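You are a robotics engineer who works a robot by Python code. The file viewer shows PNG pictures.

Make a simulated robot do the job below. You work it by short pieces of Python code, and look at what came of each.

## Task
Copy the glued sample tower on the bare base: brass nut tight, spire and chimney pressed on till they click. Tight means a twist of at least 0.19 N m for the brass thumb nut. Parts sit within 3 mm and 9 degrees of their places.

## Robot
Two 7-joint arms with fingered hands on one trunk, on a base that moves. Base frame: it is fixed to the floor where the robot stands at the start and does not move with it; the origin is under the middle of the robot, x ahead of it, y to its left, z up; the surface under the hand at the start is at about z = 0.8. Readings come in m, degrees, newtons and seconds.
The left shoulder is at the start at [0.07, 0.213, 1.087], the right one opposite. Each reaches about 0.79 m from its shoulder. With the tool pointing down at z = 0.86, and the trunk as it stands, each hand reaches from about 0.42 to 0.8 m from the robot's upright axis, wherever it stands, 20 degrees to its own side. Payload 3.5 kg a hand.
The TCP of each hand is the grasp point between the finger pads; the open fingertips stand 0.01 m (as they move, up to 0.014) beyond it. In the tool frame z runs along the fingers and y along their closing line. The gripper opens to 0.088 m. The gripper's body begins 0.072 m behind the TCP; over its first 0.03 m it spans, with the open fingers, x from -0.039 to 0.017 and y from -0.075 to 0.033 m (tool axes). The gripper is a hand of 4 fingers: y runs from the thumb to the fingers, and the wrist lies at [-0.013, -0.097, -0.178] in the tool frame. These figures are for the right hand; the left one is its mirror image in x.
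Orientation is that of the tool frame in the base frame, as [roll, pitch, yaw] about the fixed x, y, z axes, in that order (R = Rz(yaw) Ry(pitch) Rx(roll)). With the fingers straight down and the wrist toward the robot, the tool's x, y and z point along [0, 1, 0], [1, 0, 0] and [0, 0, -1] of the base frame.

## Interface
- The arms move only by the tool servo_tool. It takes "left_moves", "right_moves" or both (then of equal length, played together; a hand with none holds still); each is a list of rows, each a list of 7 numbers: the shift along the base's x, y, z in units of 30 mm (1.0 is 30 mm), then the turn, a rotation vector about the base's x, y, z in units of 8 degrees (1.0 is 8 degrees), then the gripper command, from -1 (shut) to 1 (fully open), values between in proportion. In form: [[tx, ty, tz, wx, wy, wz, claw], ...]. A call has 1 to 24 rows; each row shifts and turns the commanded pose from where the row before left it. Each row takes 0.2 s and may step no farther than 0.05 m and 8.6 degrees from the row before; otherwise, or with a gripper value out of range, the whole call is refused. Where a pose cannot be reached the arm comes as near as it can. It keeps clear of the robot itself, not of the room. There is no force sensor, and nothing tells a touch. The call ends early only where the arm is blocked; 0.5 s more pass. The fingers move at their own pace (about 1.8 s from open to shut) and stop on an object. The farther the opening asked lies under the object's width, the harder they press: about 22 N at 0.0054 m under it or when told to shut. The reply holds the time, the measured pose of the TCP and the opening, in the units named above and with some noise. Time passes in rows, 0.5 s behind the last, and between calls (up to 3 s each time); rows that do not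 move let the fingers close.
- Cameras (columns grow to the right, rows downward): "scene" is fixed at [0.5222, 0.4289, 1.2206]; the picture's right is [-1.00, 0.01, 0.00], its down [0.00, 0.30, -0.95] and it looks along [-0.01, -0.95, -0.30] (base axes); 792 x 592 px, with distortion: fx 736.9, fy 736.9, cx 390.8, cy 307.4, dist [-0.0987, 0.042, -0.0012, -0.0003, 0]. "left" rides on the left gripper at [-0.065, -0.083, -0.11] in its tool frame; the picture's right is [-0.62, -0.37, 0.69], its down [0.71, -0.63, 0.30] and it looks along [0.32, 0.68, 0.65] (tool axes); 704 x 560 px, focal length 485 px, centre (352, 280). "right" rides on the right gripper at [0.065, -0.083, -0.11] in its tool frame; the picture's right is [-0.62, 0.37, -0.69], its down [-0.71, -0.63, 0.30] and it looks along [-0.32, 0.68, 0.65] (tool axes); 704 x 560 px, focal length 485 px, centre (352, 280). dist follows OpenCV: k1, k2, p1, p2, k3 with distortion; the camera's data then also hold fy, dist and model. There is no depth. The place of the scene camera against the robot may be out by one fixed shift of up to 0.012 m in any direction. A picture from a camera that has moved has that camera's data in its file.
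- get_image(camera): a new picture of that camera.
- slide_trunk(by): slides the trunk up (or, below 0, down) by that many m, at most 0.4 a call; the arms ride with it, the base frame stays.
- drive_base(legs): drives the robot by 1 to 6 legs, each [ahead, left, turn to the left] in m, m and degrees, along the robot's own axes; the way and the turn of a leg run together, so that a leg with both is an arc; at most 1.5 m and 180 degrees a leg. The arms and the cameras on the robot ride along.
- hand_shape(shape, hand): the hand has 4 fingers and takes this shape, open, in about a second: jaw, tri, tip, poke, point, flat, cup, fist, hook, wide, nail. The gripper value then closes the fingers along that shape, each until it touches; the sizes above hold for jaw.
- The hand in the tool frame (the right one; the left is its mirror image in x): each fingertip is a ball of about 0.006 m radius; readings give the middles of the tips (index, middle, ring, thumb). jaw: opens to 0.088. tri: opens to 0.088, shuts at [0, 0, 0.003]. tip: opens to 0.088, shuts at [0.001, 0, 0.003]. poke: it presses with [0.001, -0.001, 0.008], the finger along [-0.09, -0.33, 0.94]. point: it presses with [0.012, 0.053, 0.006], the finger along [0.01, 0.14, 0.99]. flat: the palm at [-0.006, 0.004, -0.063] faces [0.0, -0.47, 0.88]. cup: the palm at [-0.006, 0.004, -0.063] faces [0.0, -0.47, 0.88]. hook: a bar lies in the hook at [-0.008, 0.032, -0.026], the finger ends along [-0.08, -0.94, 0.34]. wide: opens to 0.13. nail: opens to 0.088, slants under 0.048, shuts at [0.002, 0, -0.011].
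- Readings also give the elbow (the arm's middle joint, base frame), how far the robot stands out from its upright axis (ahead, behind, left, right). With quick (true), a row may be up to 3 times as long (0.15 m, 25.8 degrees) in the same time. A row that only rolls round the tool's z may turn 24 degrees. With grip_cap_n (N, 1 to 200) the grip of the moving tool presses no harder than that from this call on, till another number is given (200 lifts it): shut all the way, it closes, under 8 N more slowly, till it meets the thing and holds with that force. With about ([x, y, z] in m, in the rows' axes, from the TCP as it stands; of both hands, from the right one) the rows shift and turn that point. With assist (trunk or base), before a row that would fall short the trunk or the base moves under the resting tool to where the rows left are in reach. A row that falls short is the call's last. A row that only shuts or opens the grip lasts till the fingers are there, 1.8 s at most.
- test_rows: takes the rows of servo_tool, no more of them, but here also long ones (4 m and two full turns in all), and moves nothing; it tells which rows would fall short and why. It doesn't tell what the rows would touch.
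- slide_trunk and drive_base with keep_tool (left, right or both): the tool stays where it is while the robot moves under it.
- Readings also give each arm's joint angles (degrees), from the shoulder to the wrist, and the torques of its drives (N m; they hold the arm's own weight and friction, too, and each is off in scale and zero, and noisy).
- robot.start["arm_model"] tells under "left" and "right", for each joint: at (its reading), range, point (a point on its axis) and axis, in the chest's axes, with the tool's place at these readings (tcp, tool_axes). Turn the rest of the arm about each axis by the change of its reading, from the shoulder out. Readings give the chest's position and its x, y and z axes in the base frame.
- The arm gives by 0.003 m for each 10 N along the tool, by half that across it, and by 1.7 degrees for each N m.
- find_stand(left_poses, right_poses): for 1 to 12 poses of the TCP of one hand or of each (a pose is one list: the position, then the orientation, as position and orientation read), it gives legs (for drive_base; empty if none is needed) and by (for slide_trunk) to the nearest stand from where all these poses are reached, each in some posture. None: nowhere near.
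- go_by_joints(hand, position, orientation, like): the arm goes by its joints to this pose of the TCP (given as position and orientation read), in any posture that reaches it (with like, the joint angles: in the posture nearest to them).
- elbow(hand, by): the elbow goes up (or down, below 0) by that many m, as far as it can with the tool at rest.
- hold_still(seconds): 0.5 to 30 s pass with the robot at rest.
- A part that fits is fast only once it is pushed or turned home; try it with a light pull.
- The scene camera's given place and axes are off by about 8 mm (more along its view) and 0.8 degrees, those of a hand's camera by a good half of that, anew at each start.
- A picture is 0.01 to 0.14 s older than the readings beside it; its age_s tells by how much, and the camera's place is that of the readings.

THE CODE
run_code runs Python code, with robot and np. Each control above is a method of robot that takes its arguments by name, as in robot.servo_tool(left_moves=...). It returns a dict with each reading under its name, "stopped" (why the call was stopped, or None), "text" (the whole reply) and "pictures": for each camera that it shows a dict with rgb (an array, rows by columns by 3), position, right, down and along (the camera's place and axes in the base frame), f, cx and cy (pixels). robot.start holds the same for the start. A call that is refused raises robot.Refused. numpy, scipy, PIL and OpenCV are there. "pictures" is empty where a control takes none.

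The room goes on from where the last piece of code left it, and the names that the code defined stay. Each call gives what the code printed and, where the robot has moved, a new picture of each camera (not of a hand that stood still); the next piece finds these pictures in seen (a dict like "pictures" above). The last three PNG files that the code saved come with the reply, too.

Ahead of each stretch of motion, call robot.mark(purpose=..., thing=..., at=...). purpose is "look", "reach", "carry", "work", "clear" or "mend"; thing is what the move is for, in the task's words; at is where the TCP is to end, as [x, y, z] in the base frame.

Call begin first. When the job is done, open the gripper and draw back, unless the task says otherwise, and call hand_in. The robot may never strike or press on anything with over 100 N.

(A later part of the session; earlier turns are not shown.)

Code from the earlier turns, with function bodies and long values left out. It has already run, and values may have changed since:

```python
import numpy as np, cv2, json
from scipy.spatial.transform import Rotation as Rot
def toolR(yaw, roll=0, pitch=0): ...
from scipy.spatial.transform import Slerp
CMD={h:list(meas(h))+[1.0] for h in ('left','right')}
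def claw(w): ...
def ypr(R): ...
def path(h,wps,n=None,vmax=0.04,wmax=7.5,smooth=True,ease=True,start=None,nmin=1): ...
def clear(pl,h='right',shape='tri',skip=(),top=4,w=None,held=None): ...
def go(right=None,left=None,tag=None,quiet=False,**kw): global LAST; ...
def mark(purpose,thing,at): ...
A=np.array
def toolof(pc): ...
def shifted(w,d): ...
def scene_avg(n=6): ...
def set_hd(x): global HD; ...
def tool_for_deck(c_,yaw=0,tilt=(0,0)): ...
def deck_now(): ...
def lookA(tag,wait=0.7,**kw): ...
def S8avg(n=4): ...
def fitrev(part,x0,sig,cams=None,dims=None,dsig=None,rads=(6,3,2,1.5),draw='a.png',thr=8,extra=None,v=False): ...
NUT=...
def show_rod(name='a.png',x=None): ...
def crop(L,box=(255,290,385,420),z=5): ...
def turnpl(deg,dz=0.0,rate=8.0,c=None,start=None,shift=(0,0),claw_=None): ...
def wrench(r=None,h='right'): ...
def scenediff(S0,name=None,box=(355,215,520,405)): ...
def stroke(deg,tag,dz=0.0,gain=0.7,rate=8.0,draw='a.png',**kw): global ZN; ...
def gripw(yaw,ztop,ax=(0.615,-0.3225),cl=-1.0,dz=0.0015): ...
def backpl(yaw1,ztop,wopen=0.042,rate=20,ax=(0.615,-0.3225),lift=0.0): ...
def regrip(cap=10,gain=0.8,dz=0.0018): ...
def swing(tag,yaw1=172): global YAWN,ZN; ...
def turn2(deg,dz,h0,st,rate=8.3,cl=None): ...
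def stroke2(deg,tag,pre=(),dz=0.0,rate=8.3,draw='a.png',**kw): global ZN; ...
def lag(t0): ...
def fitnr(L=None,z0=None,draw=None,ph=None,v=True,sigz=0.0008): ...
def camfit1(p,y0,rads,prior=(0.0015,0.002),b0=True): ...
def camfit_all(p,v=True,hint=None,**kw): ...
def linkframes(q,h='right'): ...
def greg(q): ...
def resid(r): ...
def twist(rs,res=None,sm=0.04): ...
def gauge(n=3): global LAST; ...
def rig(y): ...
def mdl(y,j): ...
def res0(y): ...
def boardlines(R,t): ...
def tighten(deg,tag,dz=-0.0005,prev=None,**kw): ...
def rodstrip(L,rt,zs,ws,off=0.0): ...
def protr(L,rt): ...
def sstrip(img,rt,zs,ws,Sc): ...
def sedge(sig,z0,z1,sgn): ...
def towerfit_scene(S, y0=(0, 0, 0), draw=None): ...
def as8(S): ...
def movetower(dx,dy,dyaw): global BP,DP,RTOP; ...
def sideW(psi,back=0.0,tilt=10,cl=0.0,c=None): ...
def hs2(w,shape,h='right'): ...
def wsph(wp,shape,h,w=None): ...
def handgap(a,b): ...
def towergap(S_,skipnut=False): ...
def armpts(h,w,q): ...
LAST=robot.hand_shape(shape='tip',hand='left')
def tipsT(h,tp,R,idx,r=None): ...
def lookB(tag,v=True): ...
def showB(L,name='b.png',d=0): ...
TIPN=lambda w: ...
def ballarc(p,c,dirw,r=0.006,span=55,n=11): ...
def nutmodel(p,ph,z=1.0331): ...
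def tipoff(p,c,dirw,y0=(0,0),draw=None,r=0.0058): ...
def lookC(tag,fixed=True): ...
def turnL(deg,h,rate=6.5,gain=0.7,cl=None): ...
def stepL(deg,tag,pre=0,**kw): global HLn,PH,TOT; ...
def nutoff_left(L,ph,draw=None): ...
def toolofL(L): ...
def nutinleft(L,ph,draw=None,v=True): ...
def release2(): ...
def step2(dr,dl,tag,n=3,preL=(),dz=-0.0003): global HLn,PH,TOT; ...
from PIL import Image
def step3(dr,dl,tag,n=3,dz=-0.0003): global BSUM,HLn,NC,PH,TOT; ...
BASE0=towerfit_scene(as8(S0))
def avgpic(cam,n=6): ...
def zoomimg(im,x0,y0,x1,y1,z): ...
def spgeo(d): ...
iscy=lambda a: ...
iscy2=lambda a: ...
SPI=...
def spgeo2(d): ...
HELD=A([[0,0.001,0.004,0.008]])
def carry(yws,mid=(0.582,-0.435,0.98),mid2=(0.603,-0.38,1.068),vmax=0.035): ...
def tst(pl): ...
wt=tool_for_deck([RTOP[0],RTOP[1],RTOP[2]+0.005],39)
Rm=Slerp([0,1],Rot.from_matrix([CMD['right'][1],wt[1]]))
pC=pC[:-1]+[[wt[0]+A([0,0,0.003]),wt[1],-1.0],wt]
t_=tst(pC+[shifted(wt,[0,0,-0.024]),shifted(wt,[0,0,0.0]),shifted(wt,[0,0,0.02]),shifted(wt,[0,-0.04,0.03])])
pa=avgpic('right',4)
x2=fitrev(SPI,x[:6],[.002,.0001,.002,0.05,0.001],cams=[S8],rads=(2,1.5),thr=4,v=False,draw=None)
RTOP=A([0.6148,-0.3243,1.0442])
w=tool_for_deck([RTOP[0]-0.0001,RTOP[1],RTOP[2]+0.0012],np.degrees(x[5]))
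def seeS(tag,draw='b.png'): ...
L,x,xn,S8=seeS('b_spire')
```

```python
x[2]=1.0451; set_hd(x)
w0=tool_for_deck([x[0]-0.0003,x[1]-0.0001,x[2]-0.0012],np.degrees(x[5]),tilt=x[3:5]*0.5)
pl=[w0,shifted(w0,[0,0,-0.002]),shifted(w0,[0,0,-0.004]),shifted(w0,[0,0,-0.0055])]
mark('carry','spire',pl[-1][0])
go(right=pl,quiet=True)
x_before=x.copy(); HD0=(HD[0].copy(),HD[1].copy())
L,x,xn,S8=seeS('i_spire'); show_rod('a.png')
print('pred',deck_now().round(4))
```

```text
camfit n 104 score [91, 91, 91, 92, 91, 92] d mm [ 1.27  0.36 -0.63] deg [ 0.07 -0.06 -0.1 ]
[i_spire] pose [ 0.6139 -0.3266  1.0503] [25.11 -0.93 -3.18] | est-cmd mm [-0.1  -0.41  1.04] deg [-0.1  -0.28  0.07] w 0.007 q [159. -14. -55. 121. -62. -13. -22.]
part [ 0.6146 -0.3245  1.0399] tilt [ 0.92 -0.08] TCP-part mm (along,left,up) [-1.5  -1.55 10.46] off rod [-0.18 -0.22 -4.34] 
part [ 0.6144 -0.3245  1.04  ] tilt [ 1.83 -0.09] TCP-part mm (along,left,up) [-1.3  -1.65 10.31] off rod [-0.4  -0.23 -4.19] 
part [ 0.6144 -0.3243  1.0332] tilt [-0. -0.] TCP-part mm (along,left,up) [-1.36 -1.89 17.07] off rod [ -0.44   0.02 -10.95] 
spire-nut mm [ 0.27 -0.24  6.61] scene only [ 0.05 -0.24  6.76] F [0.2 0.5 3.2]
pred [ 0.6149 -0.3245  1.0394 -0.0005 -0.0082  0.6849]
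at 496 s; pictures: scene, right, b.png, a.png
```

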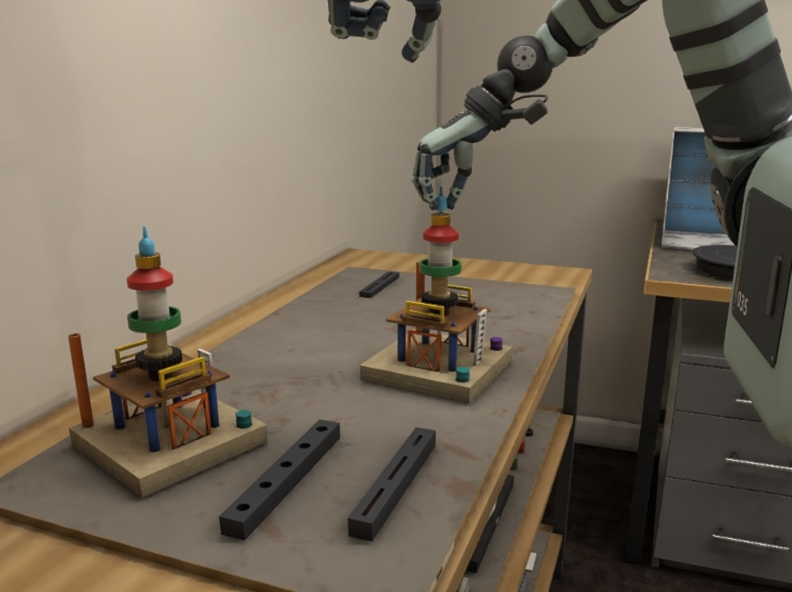

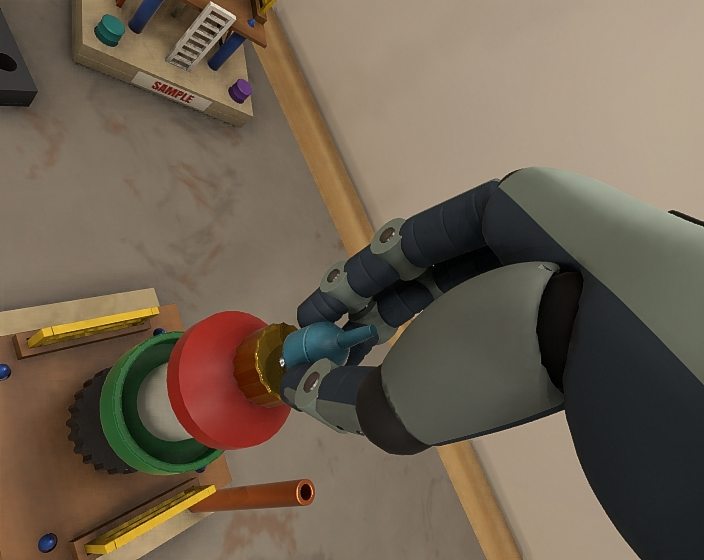

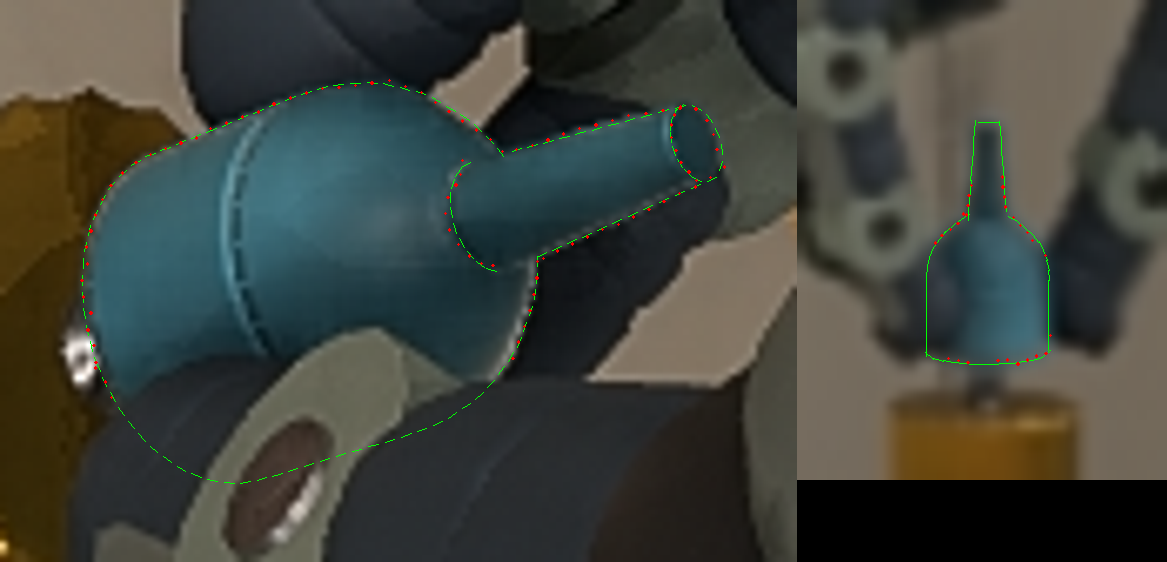

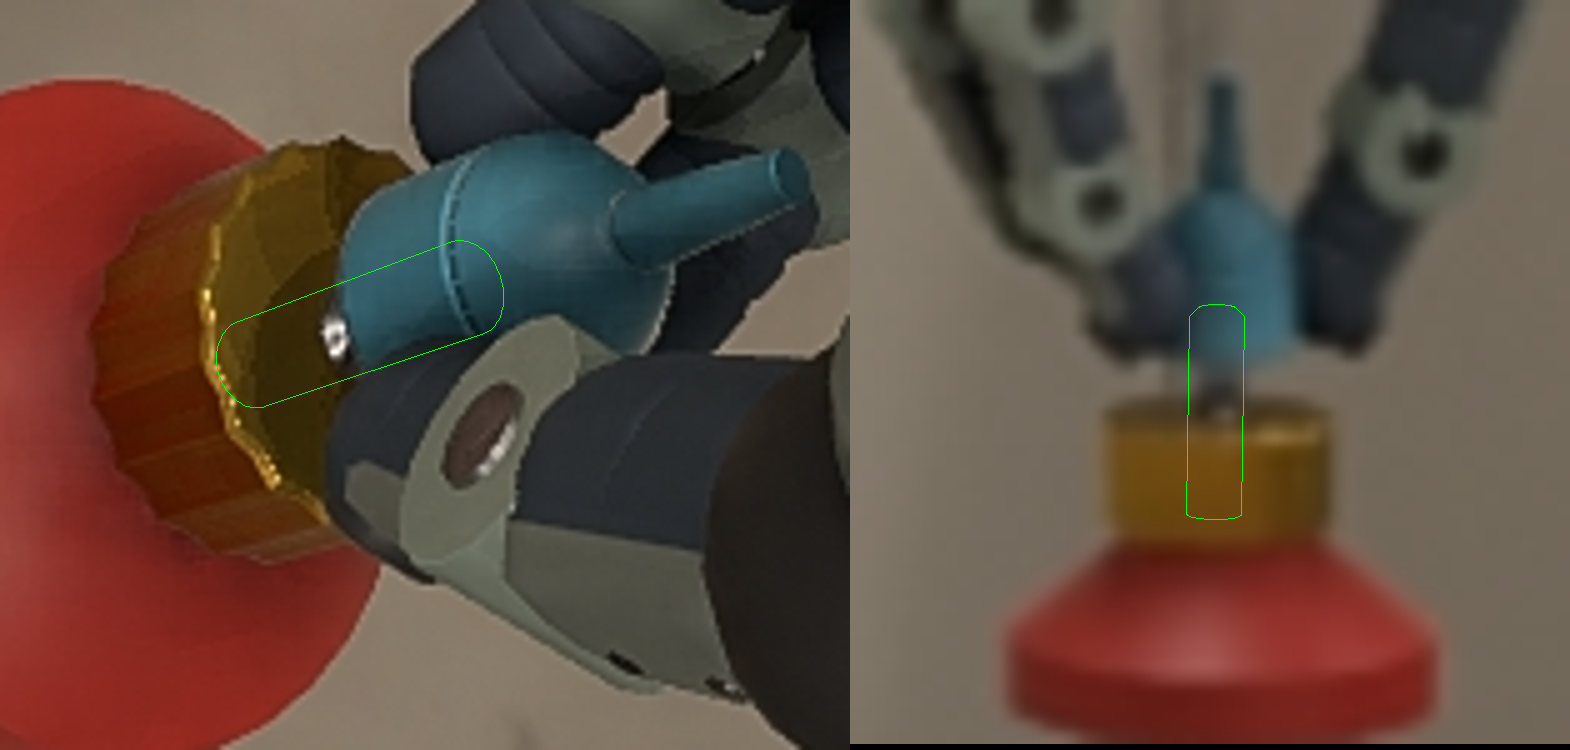

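```python
S8=S8avg(16)
SPIs=dict(SPI)
xa=fitrev(NUT,[0.842,-0.013,1.033,0,0,0],[.003,.0001,.003,1e-4,1e-4],cams=[S8],rads=(2,2,2,1.5),thr=4,v=True,draw='a.png')
xb=fitrev(SPI,[xa[0],xa[1],1.034,0,0,0],[.001,.0001,.003,1e-4,1e-4],cams=[S8],rads=(2,2,2,1.5),thr=4,v=True,draw='b.png')
print('sample: spire base above nut top mm',(xb[2]-xa[2])*1000)
xa2=fitrev(NUT,[RTOP[0],RTOP[1],1.033,0,0,0],[.003,.0001,.003,1e-4,1e-4],cams=[S8],rads=(2,2,2,1.5),thr=4,v=False,draw=None)
xb2=fitrev(SPI,[xa2[0],xa2[1],1.0395,0,0,0],[.001,.0001,.003,1e-4,1e-4],cams=[S8],rads=(2,2,2,1.5),thr=4,v=False,draw=None)
print('copy now',(xb2[2]-xa2[2])*1000)
```

```text
fit [ 0.8386 -0.013   1.0341  0.      0.      0.    ] 
 sd*1e3 [0.13 0.1  0.09 0.1  0.1  0.1 ] n [44] rms 0.16
part [ 0.8386 -0.013   1.0341] tilt [0. 0.] TCP-part mm (along,left,up) [-336.46 -188.61   16.25] off rod [223.75 311.3  -10.14] 
fit [ 0.8387 -0.013   1.0334  0.      0.     -0.    ] 
 sd*1e3 [0.11 0.1  0.12 0.1  0.1  0.1 ] n [64] rms 0.22
part [ 0.8387 -0.013   1.0334] tilt [0. 0.] TCP-part mm (along,left,up) [-336.56 -188.56   16.91] off rod [223.86 311.29 -10.79] 
sample: spire base above nut top mm -0.6561427235896033
part [ 0.6142 -0.3243  1.0326] tilt [ 0. -0.] TCP-part mm (along,left,up) [-1.22 -1.93 17.71] off rod [ -0.59  -0.   -11.59] 
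part [ 0.6143 -0.3243  1.0395] tilt [0. 0.] TCP-part mm (along,left,up) [-1.32 -1.88 10.8 ] off rod [-0.48 -0.   -4.68] 
copy now 6.9092103446166675
at 496 s; pictures: a.png, b.png
```

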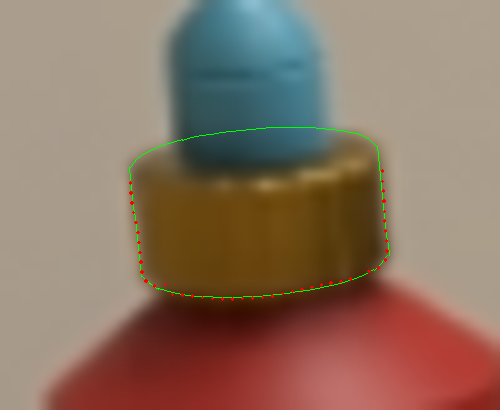

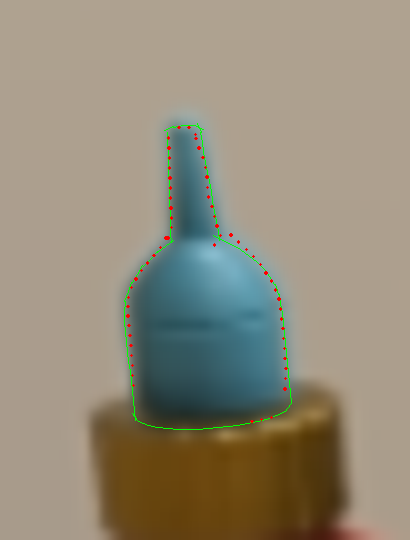

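```python
ZC=1.0503-0.0010   # the arm's own commanded height
def pressS(dz,tag,n=2,cap=None,lat=0.6):
    global ZC,L,x,xn,S8
    p,R,c=CMD['right']; d=np.r_[-(x[:2]-xn[:2])*0,0]
    pl=[[p+d+A([0,0,dz*(k+1)/n]),R,c] for k in range(n)]
    go(right=pl,quiet=True,**({'grip_cap_n':cap} if cap else {})); ZC+=dz
    set_hd(x)
    L,x,xn,S8=seeS(tag); tp=toolof(L['pc'])[0]
    print('>>',tag,'lag mm',round((tp[2]-ZC)*1000,2),'TCP over spire base',round((tp[2]-x[2])*1000,2),'gap',round((x[2]-1.0332)*1000,2),'tips',LAST['right_fingertips'],'w',LAST['right_grip_width'])
mark('work','spire',A([RTOP[0],RTOP[1],1.0435]))
pressS(-0.005,'p1',n=3,cap=19)
show_rod('a.png')
```

```text
camfit n 106 score [93, 93, 92, 94, 93, 94] d mm [ 1.08  1.22 -0.5 ] deg [-0.02 -0.07 -0.04]
[p1] pose [ 0.613  -0.3263  1.0461] [25.11 -0.92 -3.24] | est-cmd mm [-0.88  0.25  0.79] deg [ 0.04 -0.05  0.  ] w 0.0068 q [158. -13. -54. 121. -62. -13. -23.]
part [ 0.6149 -0.3246  1.0363] tilt [0.58 0.29] TCP-part mm (along,left,up) [-2.45 -0.79  9.82] off rod [ 0.12 -0.26 -7.91] 
part [ 0.6147 -0.3246  1.0367] tilt [1.32 0.29] TCP-part mm (along,left,up) [-2.24 -0.89  9.44] off rod [-0.11 -0.26 -7.53] 
part [ 0.6152 -0.3247  1.0332] tilt [-0.  0.] TCP-part mm (along,left,up) [-2.6  -0.55 12.91] off rod [  0.37  -0.42 -11.  ] 
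spire-nut mm [-0.24  0.16  3.09] scene only [-0.47  0.16  3.47] F [-0.9  2.8  6.6]
>> p1 lag mm 1.81 TCP over spire base 9.82 gap 3.09 tips [[0.008, 0.0089, 0.0025], [-0.0086, 0.0059, 0.0013], [-0.0204, -0.0038, -0.0547], [-0.0012, -0.0098, 0.002]] w 0.0068
at 497 s; pictures: scene, right, b.png, a.png
```

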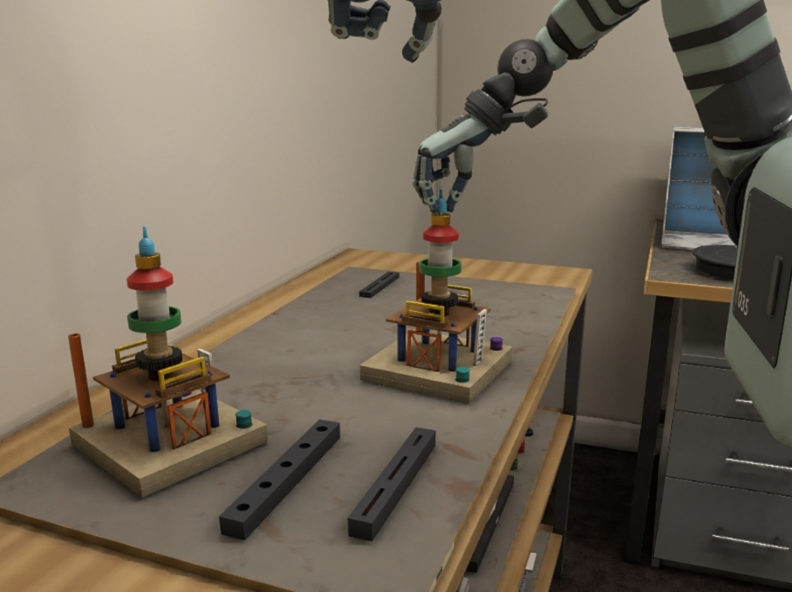

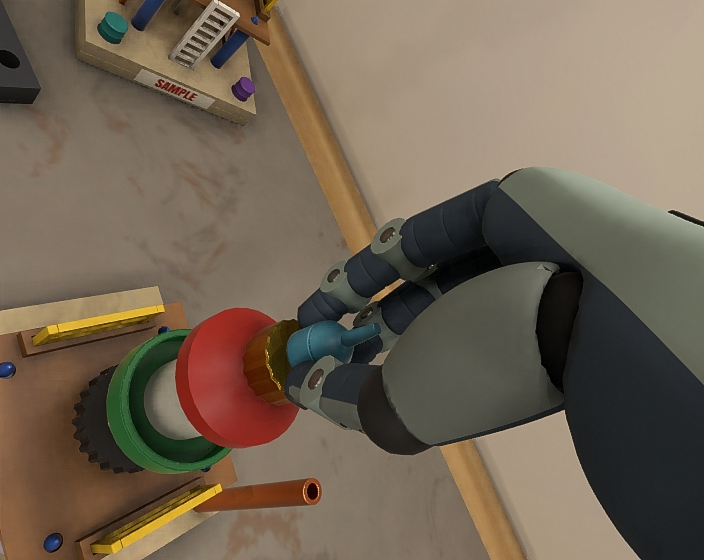

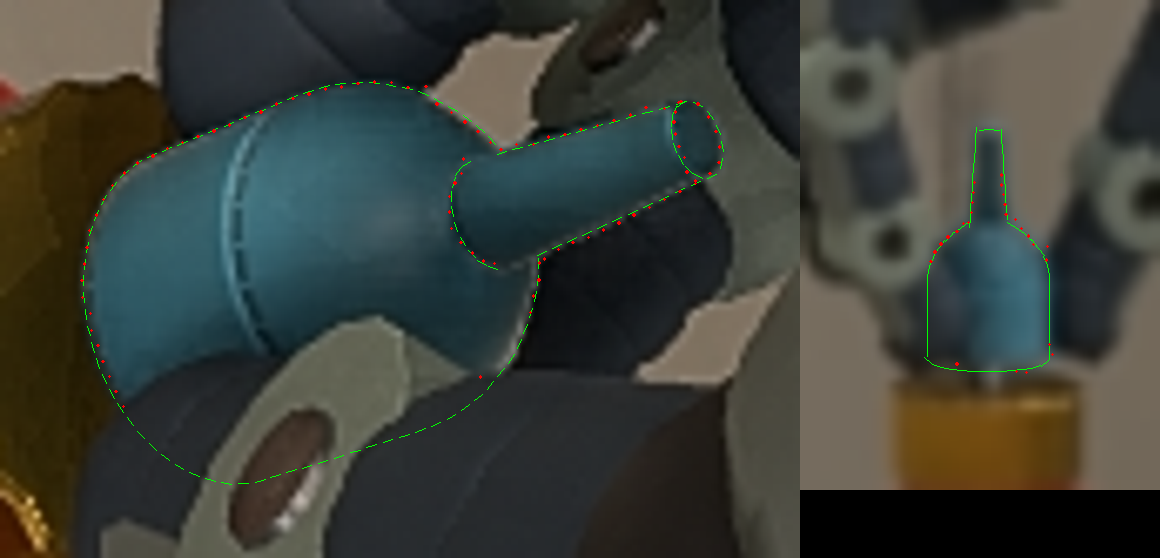

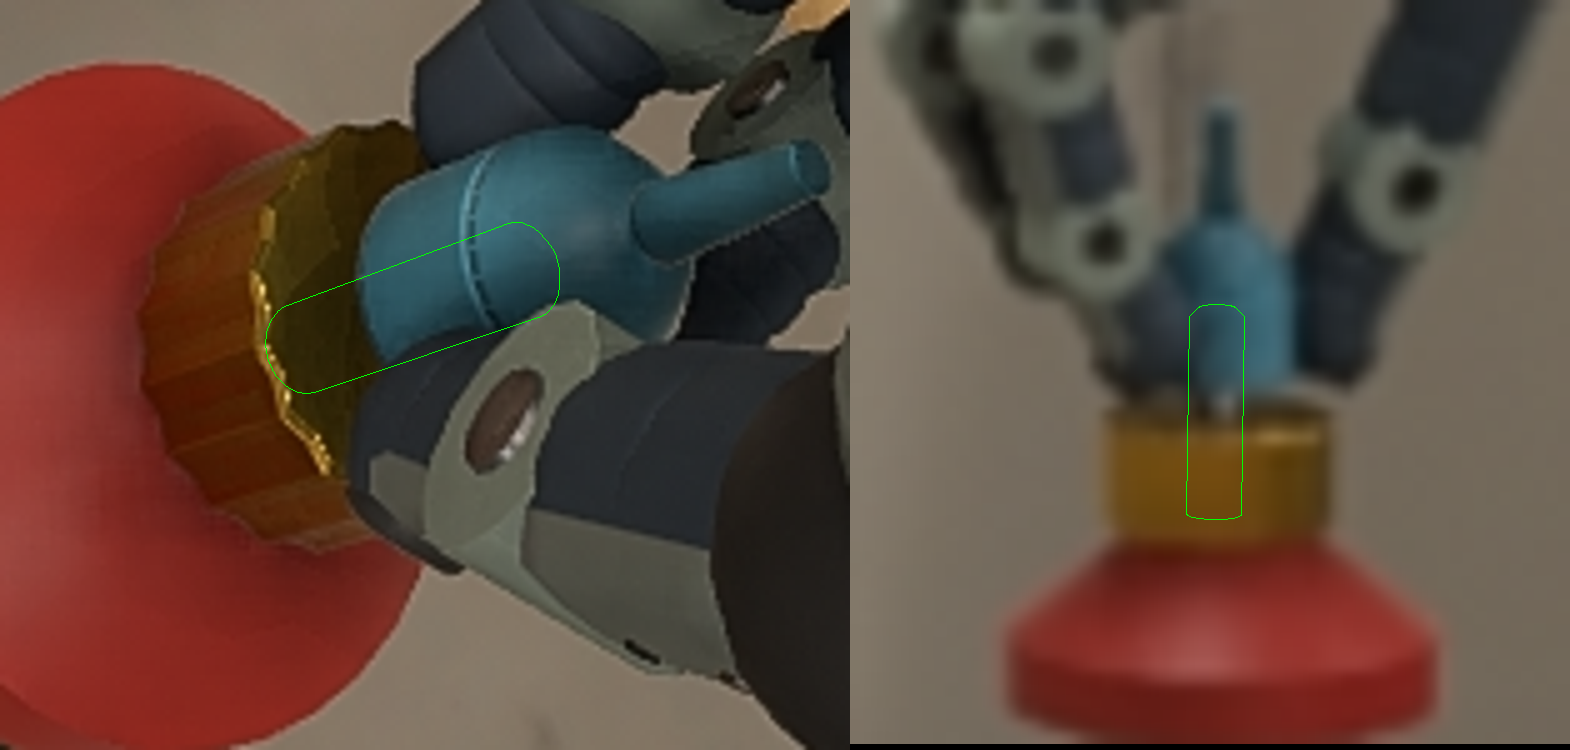

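```python
def pressS(dz,tag,n=2,cap=None,dy=0.0):
    global ZC,L,x,xn,S8
    p,R,c=CMD['right']; d=R[:,1]*dy; d[2]=0
    pl=[[p+(d+A([0,0,dz]))*(k+1)/n,R,c] for k in range(n)]
    go(right=pl,quiet=True,**({'grip_cap_n':cap} if cap else {})); ZC+=dz
    set_hd(x)
    L,x,xn,S8=seeS(tag); tp=toolof(L['pc'])[0]
    print('>>',tag,'lag mm',round((tp[2]-ZC)*1000,2),'TCP over spire base',round((tp[2]-x[2])*1000,2),'gap',round((x[2]-1.0332)*1000,2),'tips',LAST['right_fingertips'],'w',LAST['right_grip_width'])
pressS(-0.005,'p2',n=3,dy=-0.0004)
show_rod('a.png')
```

```text
camfit n 103 score [91, 92, 91, 92, 92, 43] d mm [1.76 0.79 0.65] deg [-0.03  0.01 -0.01]
[p2] pose [ 0.6132 -0.3265  1.0429] [25.12 -0.95 -3.38] | est-cmd mm [ 0.54 -0.    1.78] deg [ 0.03 -0.13  0.01] w 0.0065 q [158. -13. -54. 121. -62. -12. -24.]
part [ 0.6149 -0.3245  1.0335] tilt [ 1.1  -0.92] TCP-part mm (along,left,up) [-2.41 -1.12  9.43] off rod [  0.12  -0.15 -10.74] 
part [ 0.6146 -0.3245  1.0336] tilt [ 1.76 -0.92] TCP-part mm (along,left,up) [-2.15 -1.25  9.33] off rod [ -0.16  -0.15 -10.64] 
part [ 0.6134 -0.3242  1.0332] tilt [ 0. -0.] TCP-part mm (along,left,up) [-1.15 -2.    9.69] off rod [ -1.39   0.1  -11.  ] 
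spire-nut mm [ 1.51 -0.26  0.26] scene only [ 1.22 -0.26  0.36] F [-0.4  0.9 10.2]
>> p2 lag mm 3.59 TCP over spire base 9.43 gap 0.26 tips [[0.0066, 0.0104, 0.0033], [-0.0086, 0.0059, 0.0013], [-0.0204, -0.0038, -0.0547], [-0.0012, -0.0098, 0.002]] w 0.0065
at 498 s; pictures: scene, right, b.png, a.png
```

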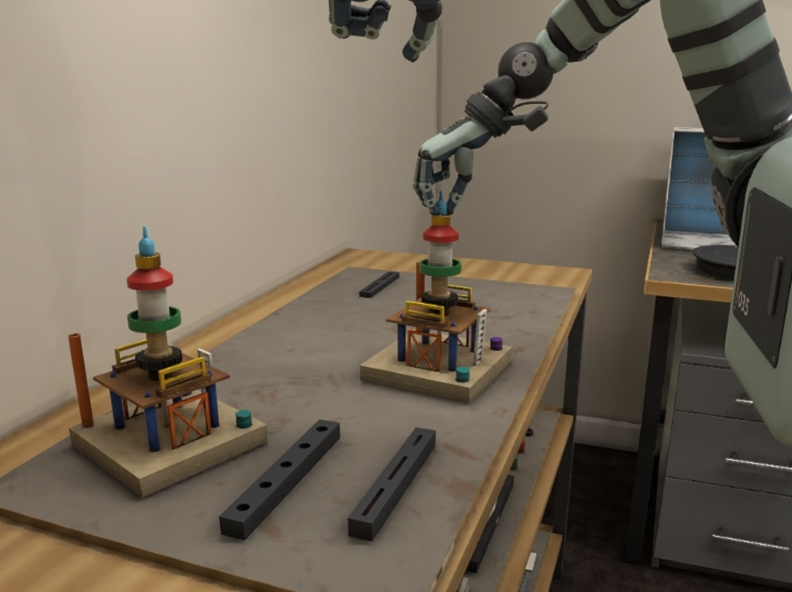

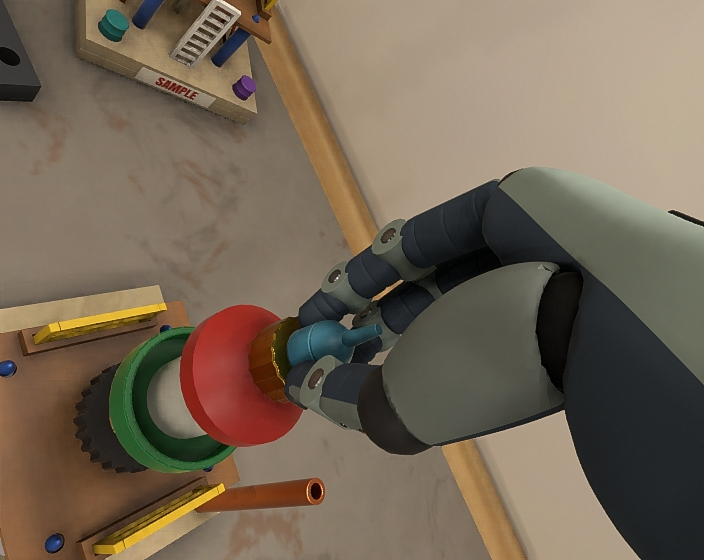

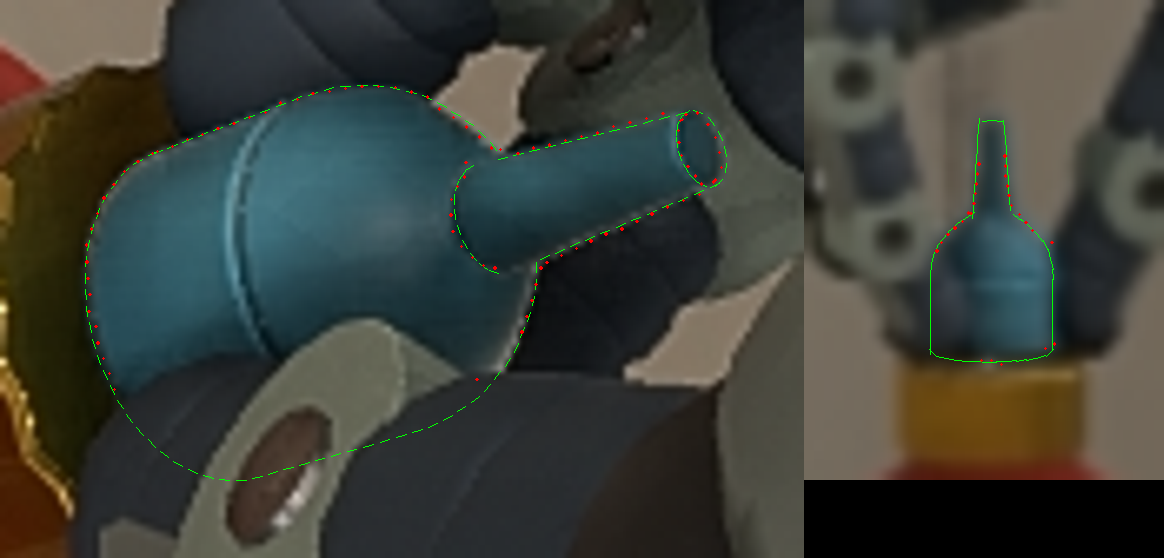

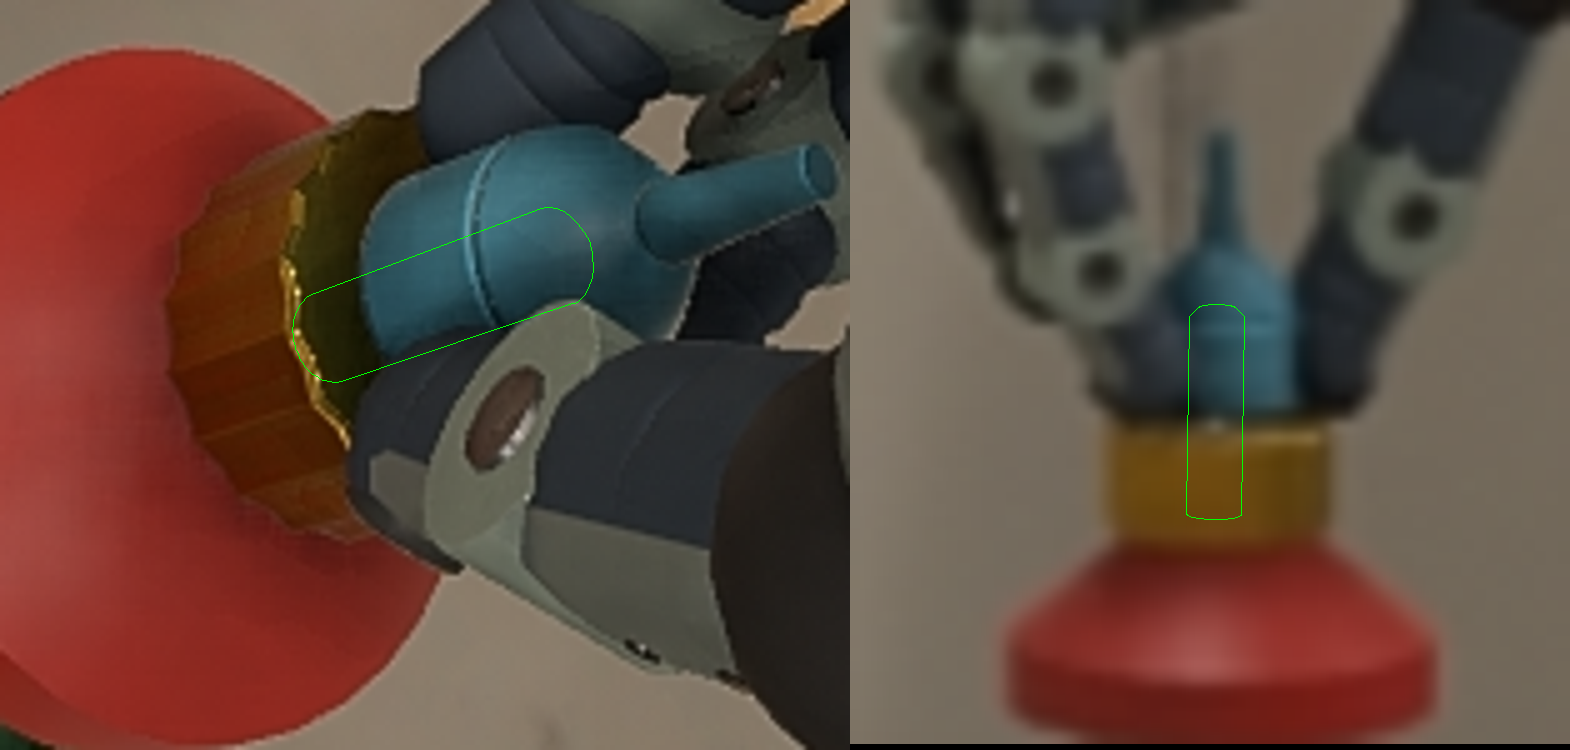

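```python
Sa=scene_avg(16); La=L; xa_=x.copy()
pressS(-0.0028,'p3',n=2)
Sb_=scene_avg(16)
def cmpscene(Ss,box=(420,180,462,235),z=14,name='a.png'):
    Image.fromarray(np.hstack([zoomimg(as8(S)['rgb'],*box,z) for S in Ss])).save(name)
cmpscene([Sa,Sb_])
def tipshift(Sa,Sb,box=(436,188,446,203)):
    # vertical shift of the spire's tip between two averaged scene pictures (px, + is down)
    from scipy.ndimage import shift as shf
    f=lambda S:(S['rgb'][...,2]-S['rgb'][...,0])[box[1]-6:box[3]+6,box[0]-6:box[2]+6]
    a,b=f(Sa),f(Sb); best=None
    for dy in np.arange(-3,3.01,0.05):
        for dx in np.arange(-0.8,0.81,0.1):
            e=((shf(a,(dy,dx),order=1)-b)[6:-6,6:-6]); e=np.var(e)
            if best is None or e<best[0]: best=(e,dy,dx)
    return best
print(tipshift(Sa,Sb_))
```

```text
camfit n 105 score [93, 62, 92, 95, 92, 52] d mm [1.44 1.59 0.45] deg [-0.06 -0.02 -0.03]
[p3] pose [ 0.6133 -0.3266  1.043 ] [25.19 -0.99 -3.56] | est-cmd mm [ 0.03 -0.09  2.96] deg [ 0.04 -0.18  0.07] w 0.0061 q [158. -13. -54. 122. -62. -12. -24.]
part [ 0.6146 -0.3243  1.0336] tilt [ 2.54 -1.96] TCP-part mm (along,left,up) [-2.17 -1.49  9.48] off rod [ -0.22  -0.   -10.64] 
part [ 0.6145 -0.3243  1.0336] tilt [ 2.72 -1.96] TCP-part mm (along,left,up) [-2.13 -1.51  9.47] off rod [ -0.26  -0.01 -10.62] 
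part [ 0.6144 -0.3243  1.0332] tilt [-0. -0.] TCP-part mm (along,left,up) [-2.03 -1.62  9.86] off rod [ -0.4    0.05 -11.01] 
spire-nut mm [ 0.18 -0.05  0.38] scene only [ 0.14 -0.05  0.39] F [-0.7  1.4 16.2]
>> p3 lag mm 6.55 TCP over spire base 9.48 gap 0.36 tips [[0.0064, 0.0109, 0.0037], [-0.0084, 0.0068, 0.0028], [-0.0204, -0.0038, -0.0547], [-0.0012, -0.0098, 0.002]] w 0.0061
(np.float64(1.1807403063541753), np.float64(-0.05000000000001048), np.float64(-0.1000000000000002))
at 499 s; pictures: scene, b.png, a.png
```

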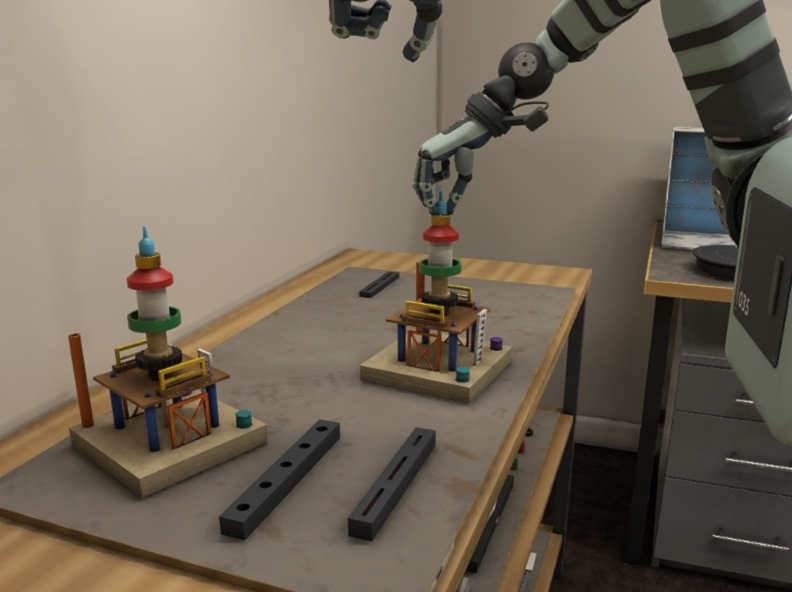

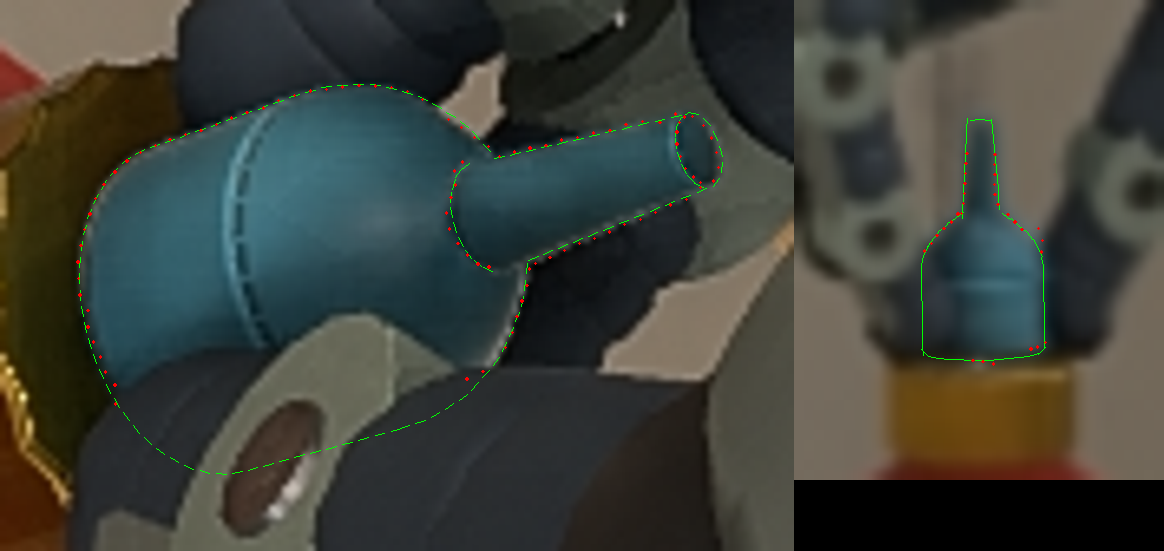

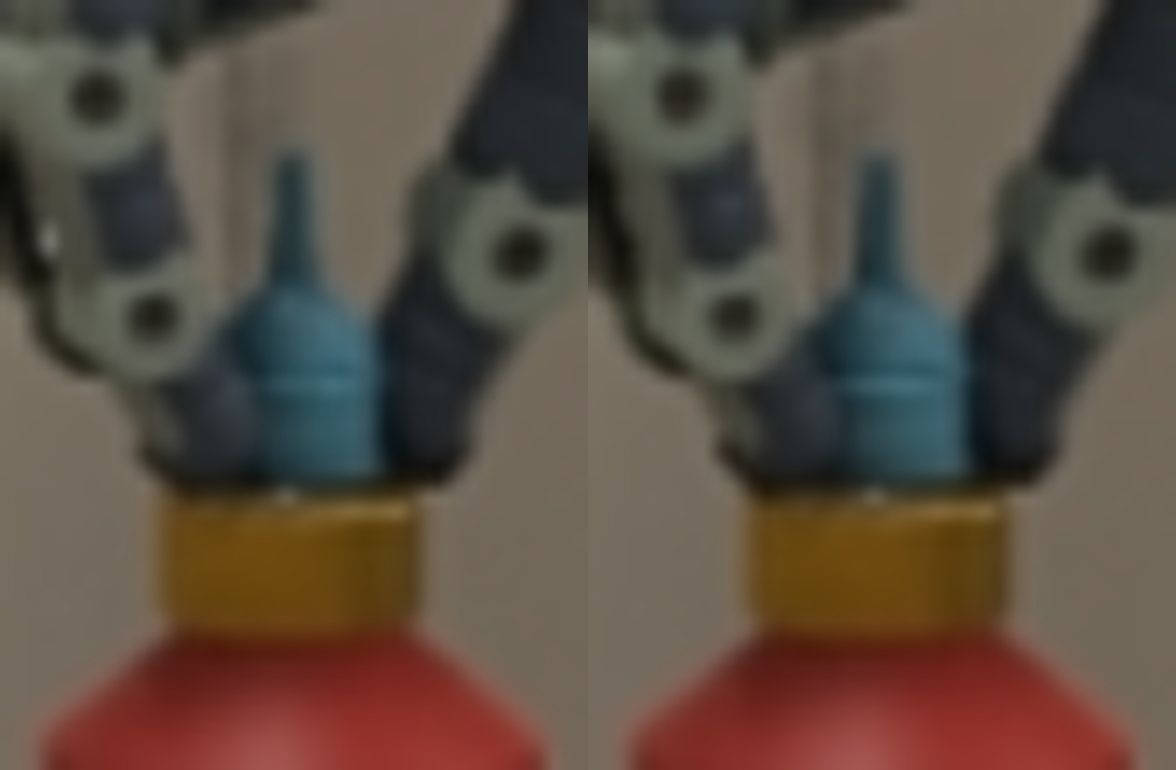

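```python
mark('work','spire',A([RTOP[0],RTOP[1],1.046]))
pressS(+0.0098,'pull',n=4)
Sc_=scene_avg(16); cmpscene([Sb_,Sc_]); print(tipshift(Sb_,Sc_))
```

```text
camfit n 105 score [93, 79, 93, 79] d mm [1.03 2.04 0.04] deg [ 0.02 -0.05 -0.03]
[pull] pose [ 0.6132 -0.3267  1.0444] [25.1  -0.82 -3.05] | est-cmd mm [-0.02 -0.11 -8.47] deg [-0.06  0.53 -0.09] w 0.0062 q [158. -13. -54. 121. -61. -13. -23.]
part [ 0.6148 -0.3244  1.0336] tilt [ 1.9  -0.36] TCP-part mm (along,left,up) [-2.4  -1.42 10.79] off rod [  0.01  -0.09 -10.61] 
part [ 0.6148 -0.3244  1.0337] tilt [ 2.11 -0.36] TCP-part mm (along,left,up) [-2.35 -1.44 10.64] off rod [ -0.05  -0.09 -10.46] 
part [ 0.614  -0.3241  1.0332] tilt [-0. -0.] TCP-part mm (along,left,up) [-1.83 -2.   11.18] off rod [ -0.75   0.2  -11.01] 
spire-nut mm [ 0.76 -0.28  0.39] scene only [ 0.7  -0.28  0.55] F [ 0.2  0.2 -3.5]
>> pull lag mm -1.92 TCP over spire base 10.79 gap 0.39 tips [[0.006, 0.0114, 0.0035], [-0.0084, 0.0068, 0.0028], [-0.0204, -0.0038, -0.0547], [-0.0001, -0.0104, 0.0025]] w 0.0062
(np.float64(1.5186088770138855), np.float64(-0.20000000000000995), np.float64(-0.1000000000000002))
at 500 s; pictures: scene, b.png, a.png
```

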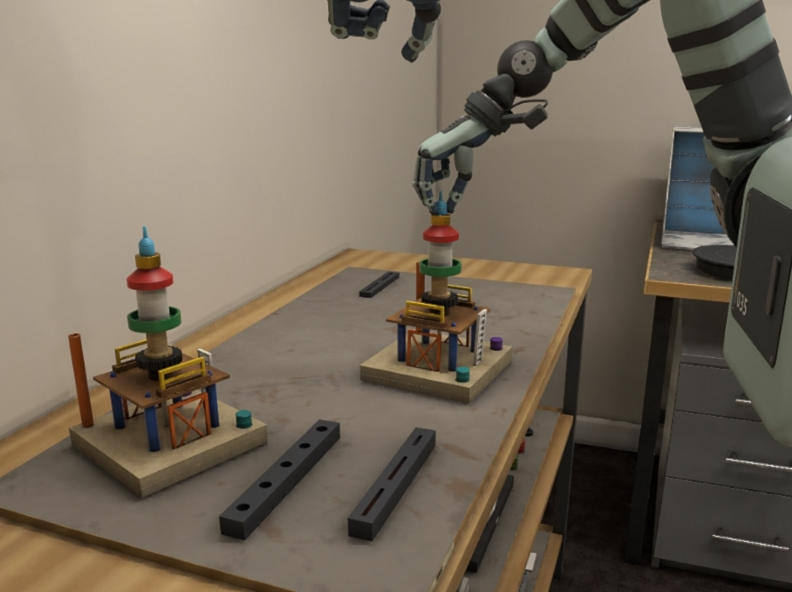

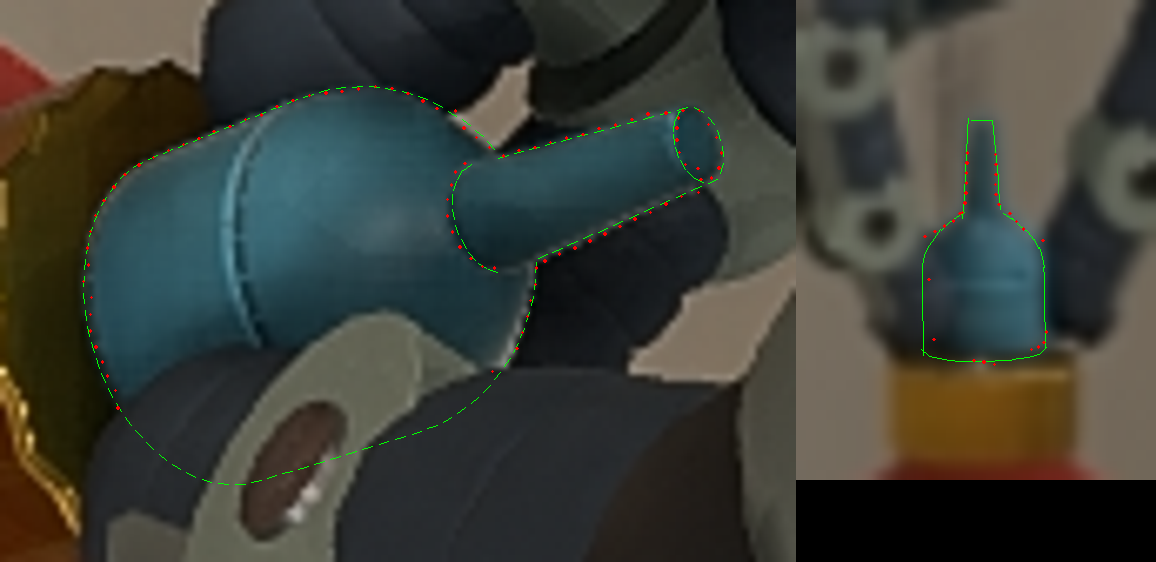

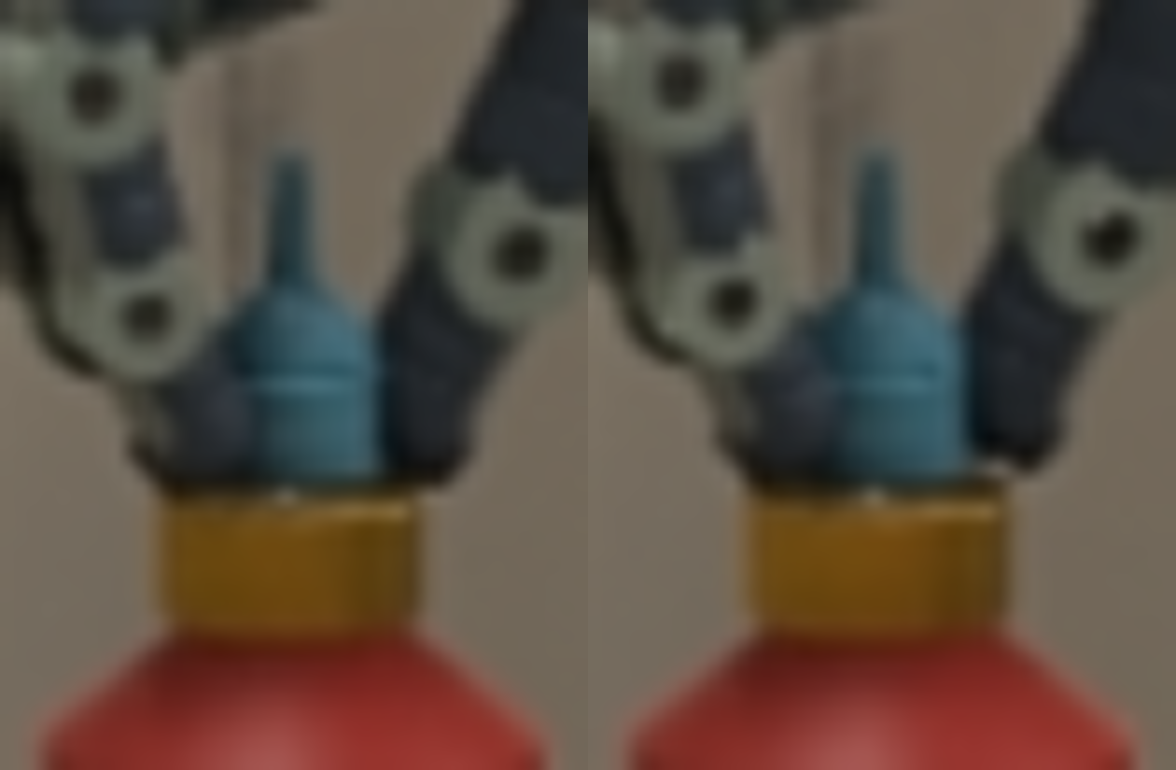

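```python
CMD['right'][0][2]=ZC
p,R,c=CMD['right']; Rl_=toolR(25.1)
up=A([0.6148,-0.3244,1.0572])-Rl_@A([-0.0005,0.0014,0])
Rh=Slerp([0,1],Rot.from_matrix([R,Rl_]))
pl=[[p-A([0,0,0.001]),R,claw(0.018)],[p,R,claw(0.018)],[(p+up)/2,Rh(0.5).as_matrix(),claw(0.018)],[up,Rl_,claw(0.012)],[up,Rl_,claw(0.006)]]
pl+=[[up-A([0,0,d_]),Rl_,claw(0.006)] for d_ in (0.002,0.005,0.008,0.011)]
print((up-p)*1000, tst(pl))
mark('work','spire',pl[-1][0])
go(right=pl,quiet=True); ZC=pl[-1][0][2]
def seeS2(tag):
    global L,x,xn,S8
    L=lookA(tag); tp=toolof(L['pc'])[0]; S_=scene_avg(16)
    print('>>',tag,'lag mm',round((tp[2]-ZC)*1000,2),'F',twist([LAST])[0][:3].round(1),'tips',LAST['right_fingertips'],'w',LAST['right_grip_width'],'base',((towerfit_scene(as8(S_),BASE0)-BASE0)*[1000,1000,57.3]).round(2))
    return S_
Sd_=seeS2('dome'); cmpscene([Sc_,Sd_]); print(tipshift(Sc_,Sd_,box=(438,189,445,198)))
```

```text
[ 0.0847  2.1523 10.9   ] every row is in reach
  camfit n 119 score [108, 109, 108, 109] d mm [ 0.71  1.8  -0.26] deg [-0.01  0.05 -0.05]
[dome] pose [ 0.614  -0.3257  1.0549] [25.01 -0.45 -0.92] | est-cmd mm [ 0.71 -1.21  8.65] deg [-0.01 -1.02 -0.09] w 0.0098 q [158. -14. -54. 118. -61. -16. -19.]
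>> dome lag mm 8.65 F [ 2.5  1.2 19.7] tips [[0.0064, 0.0083, 0.0021], [-0.0082, 0.008, 0.0017], [-0.0212, -0.0049, -0.0501], [-0.0004, -0.0061, 0.0008]] w 0.0098 base [ 0.01  0.1  -0.  ]
(np.float64(93.50849418934261), np.float64(2.9999999999999787), np.float64(-0.6000000000000001))
at 504 s; pictures: scene, right, a.png
```

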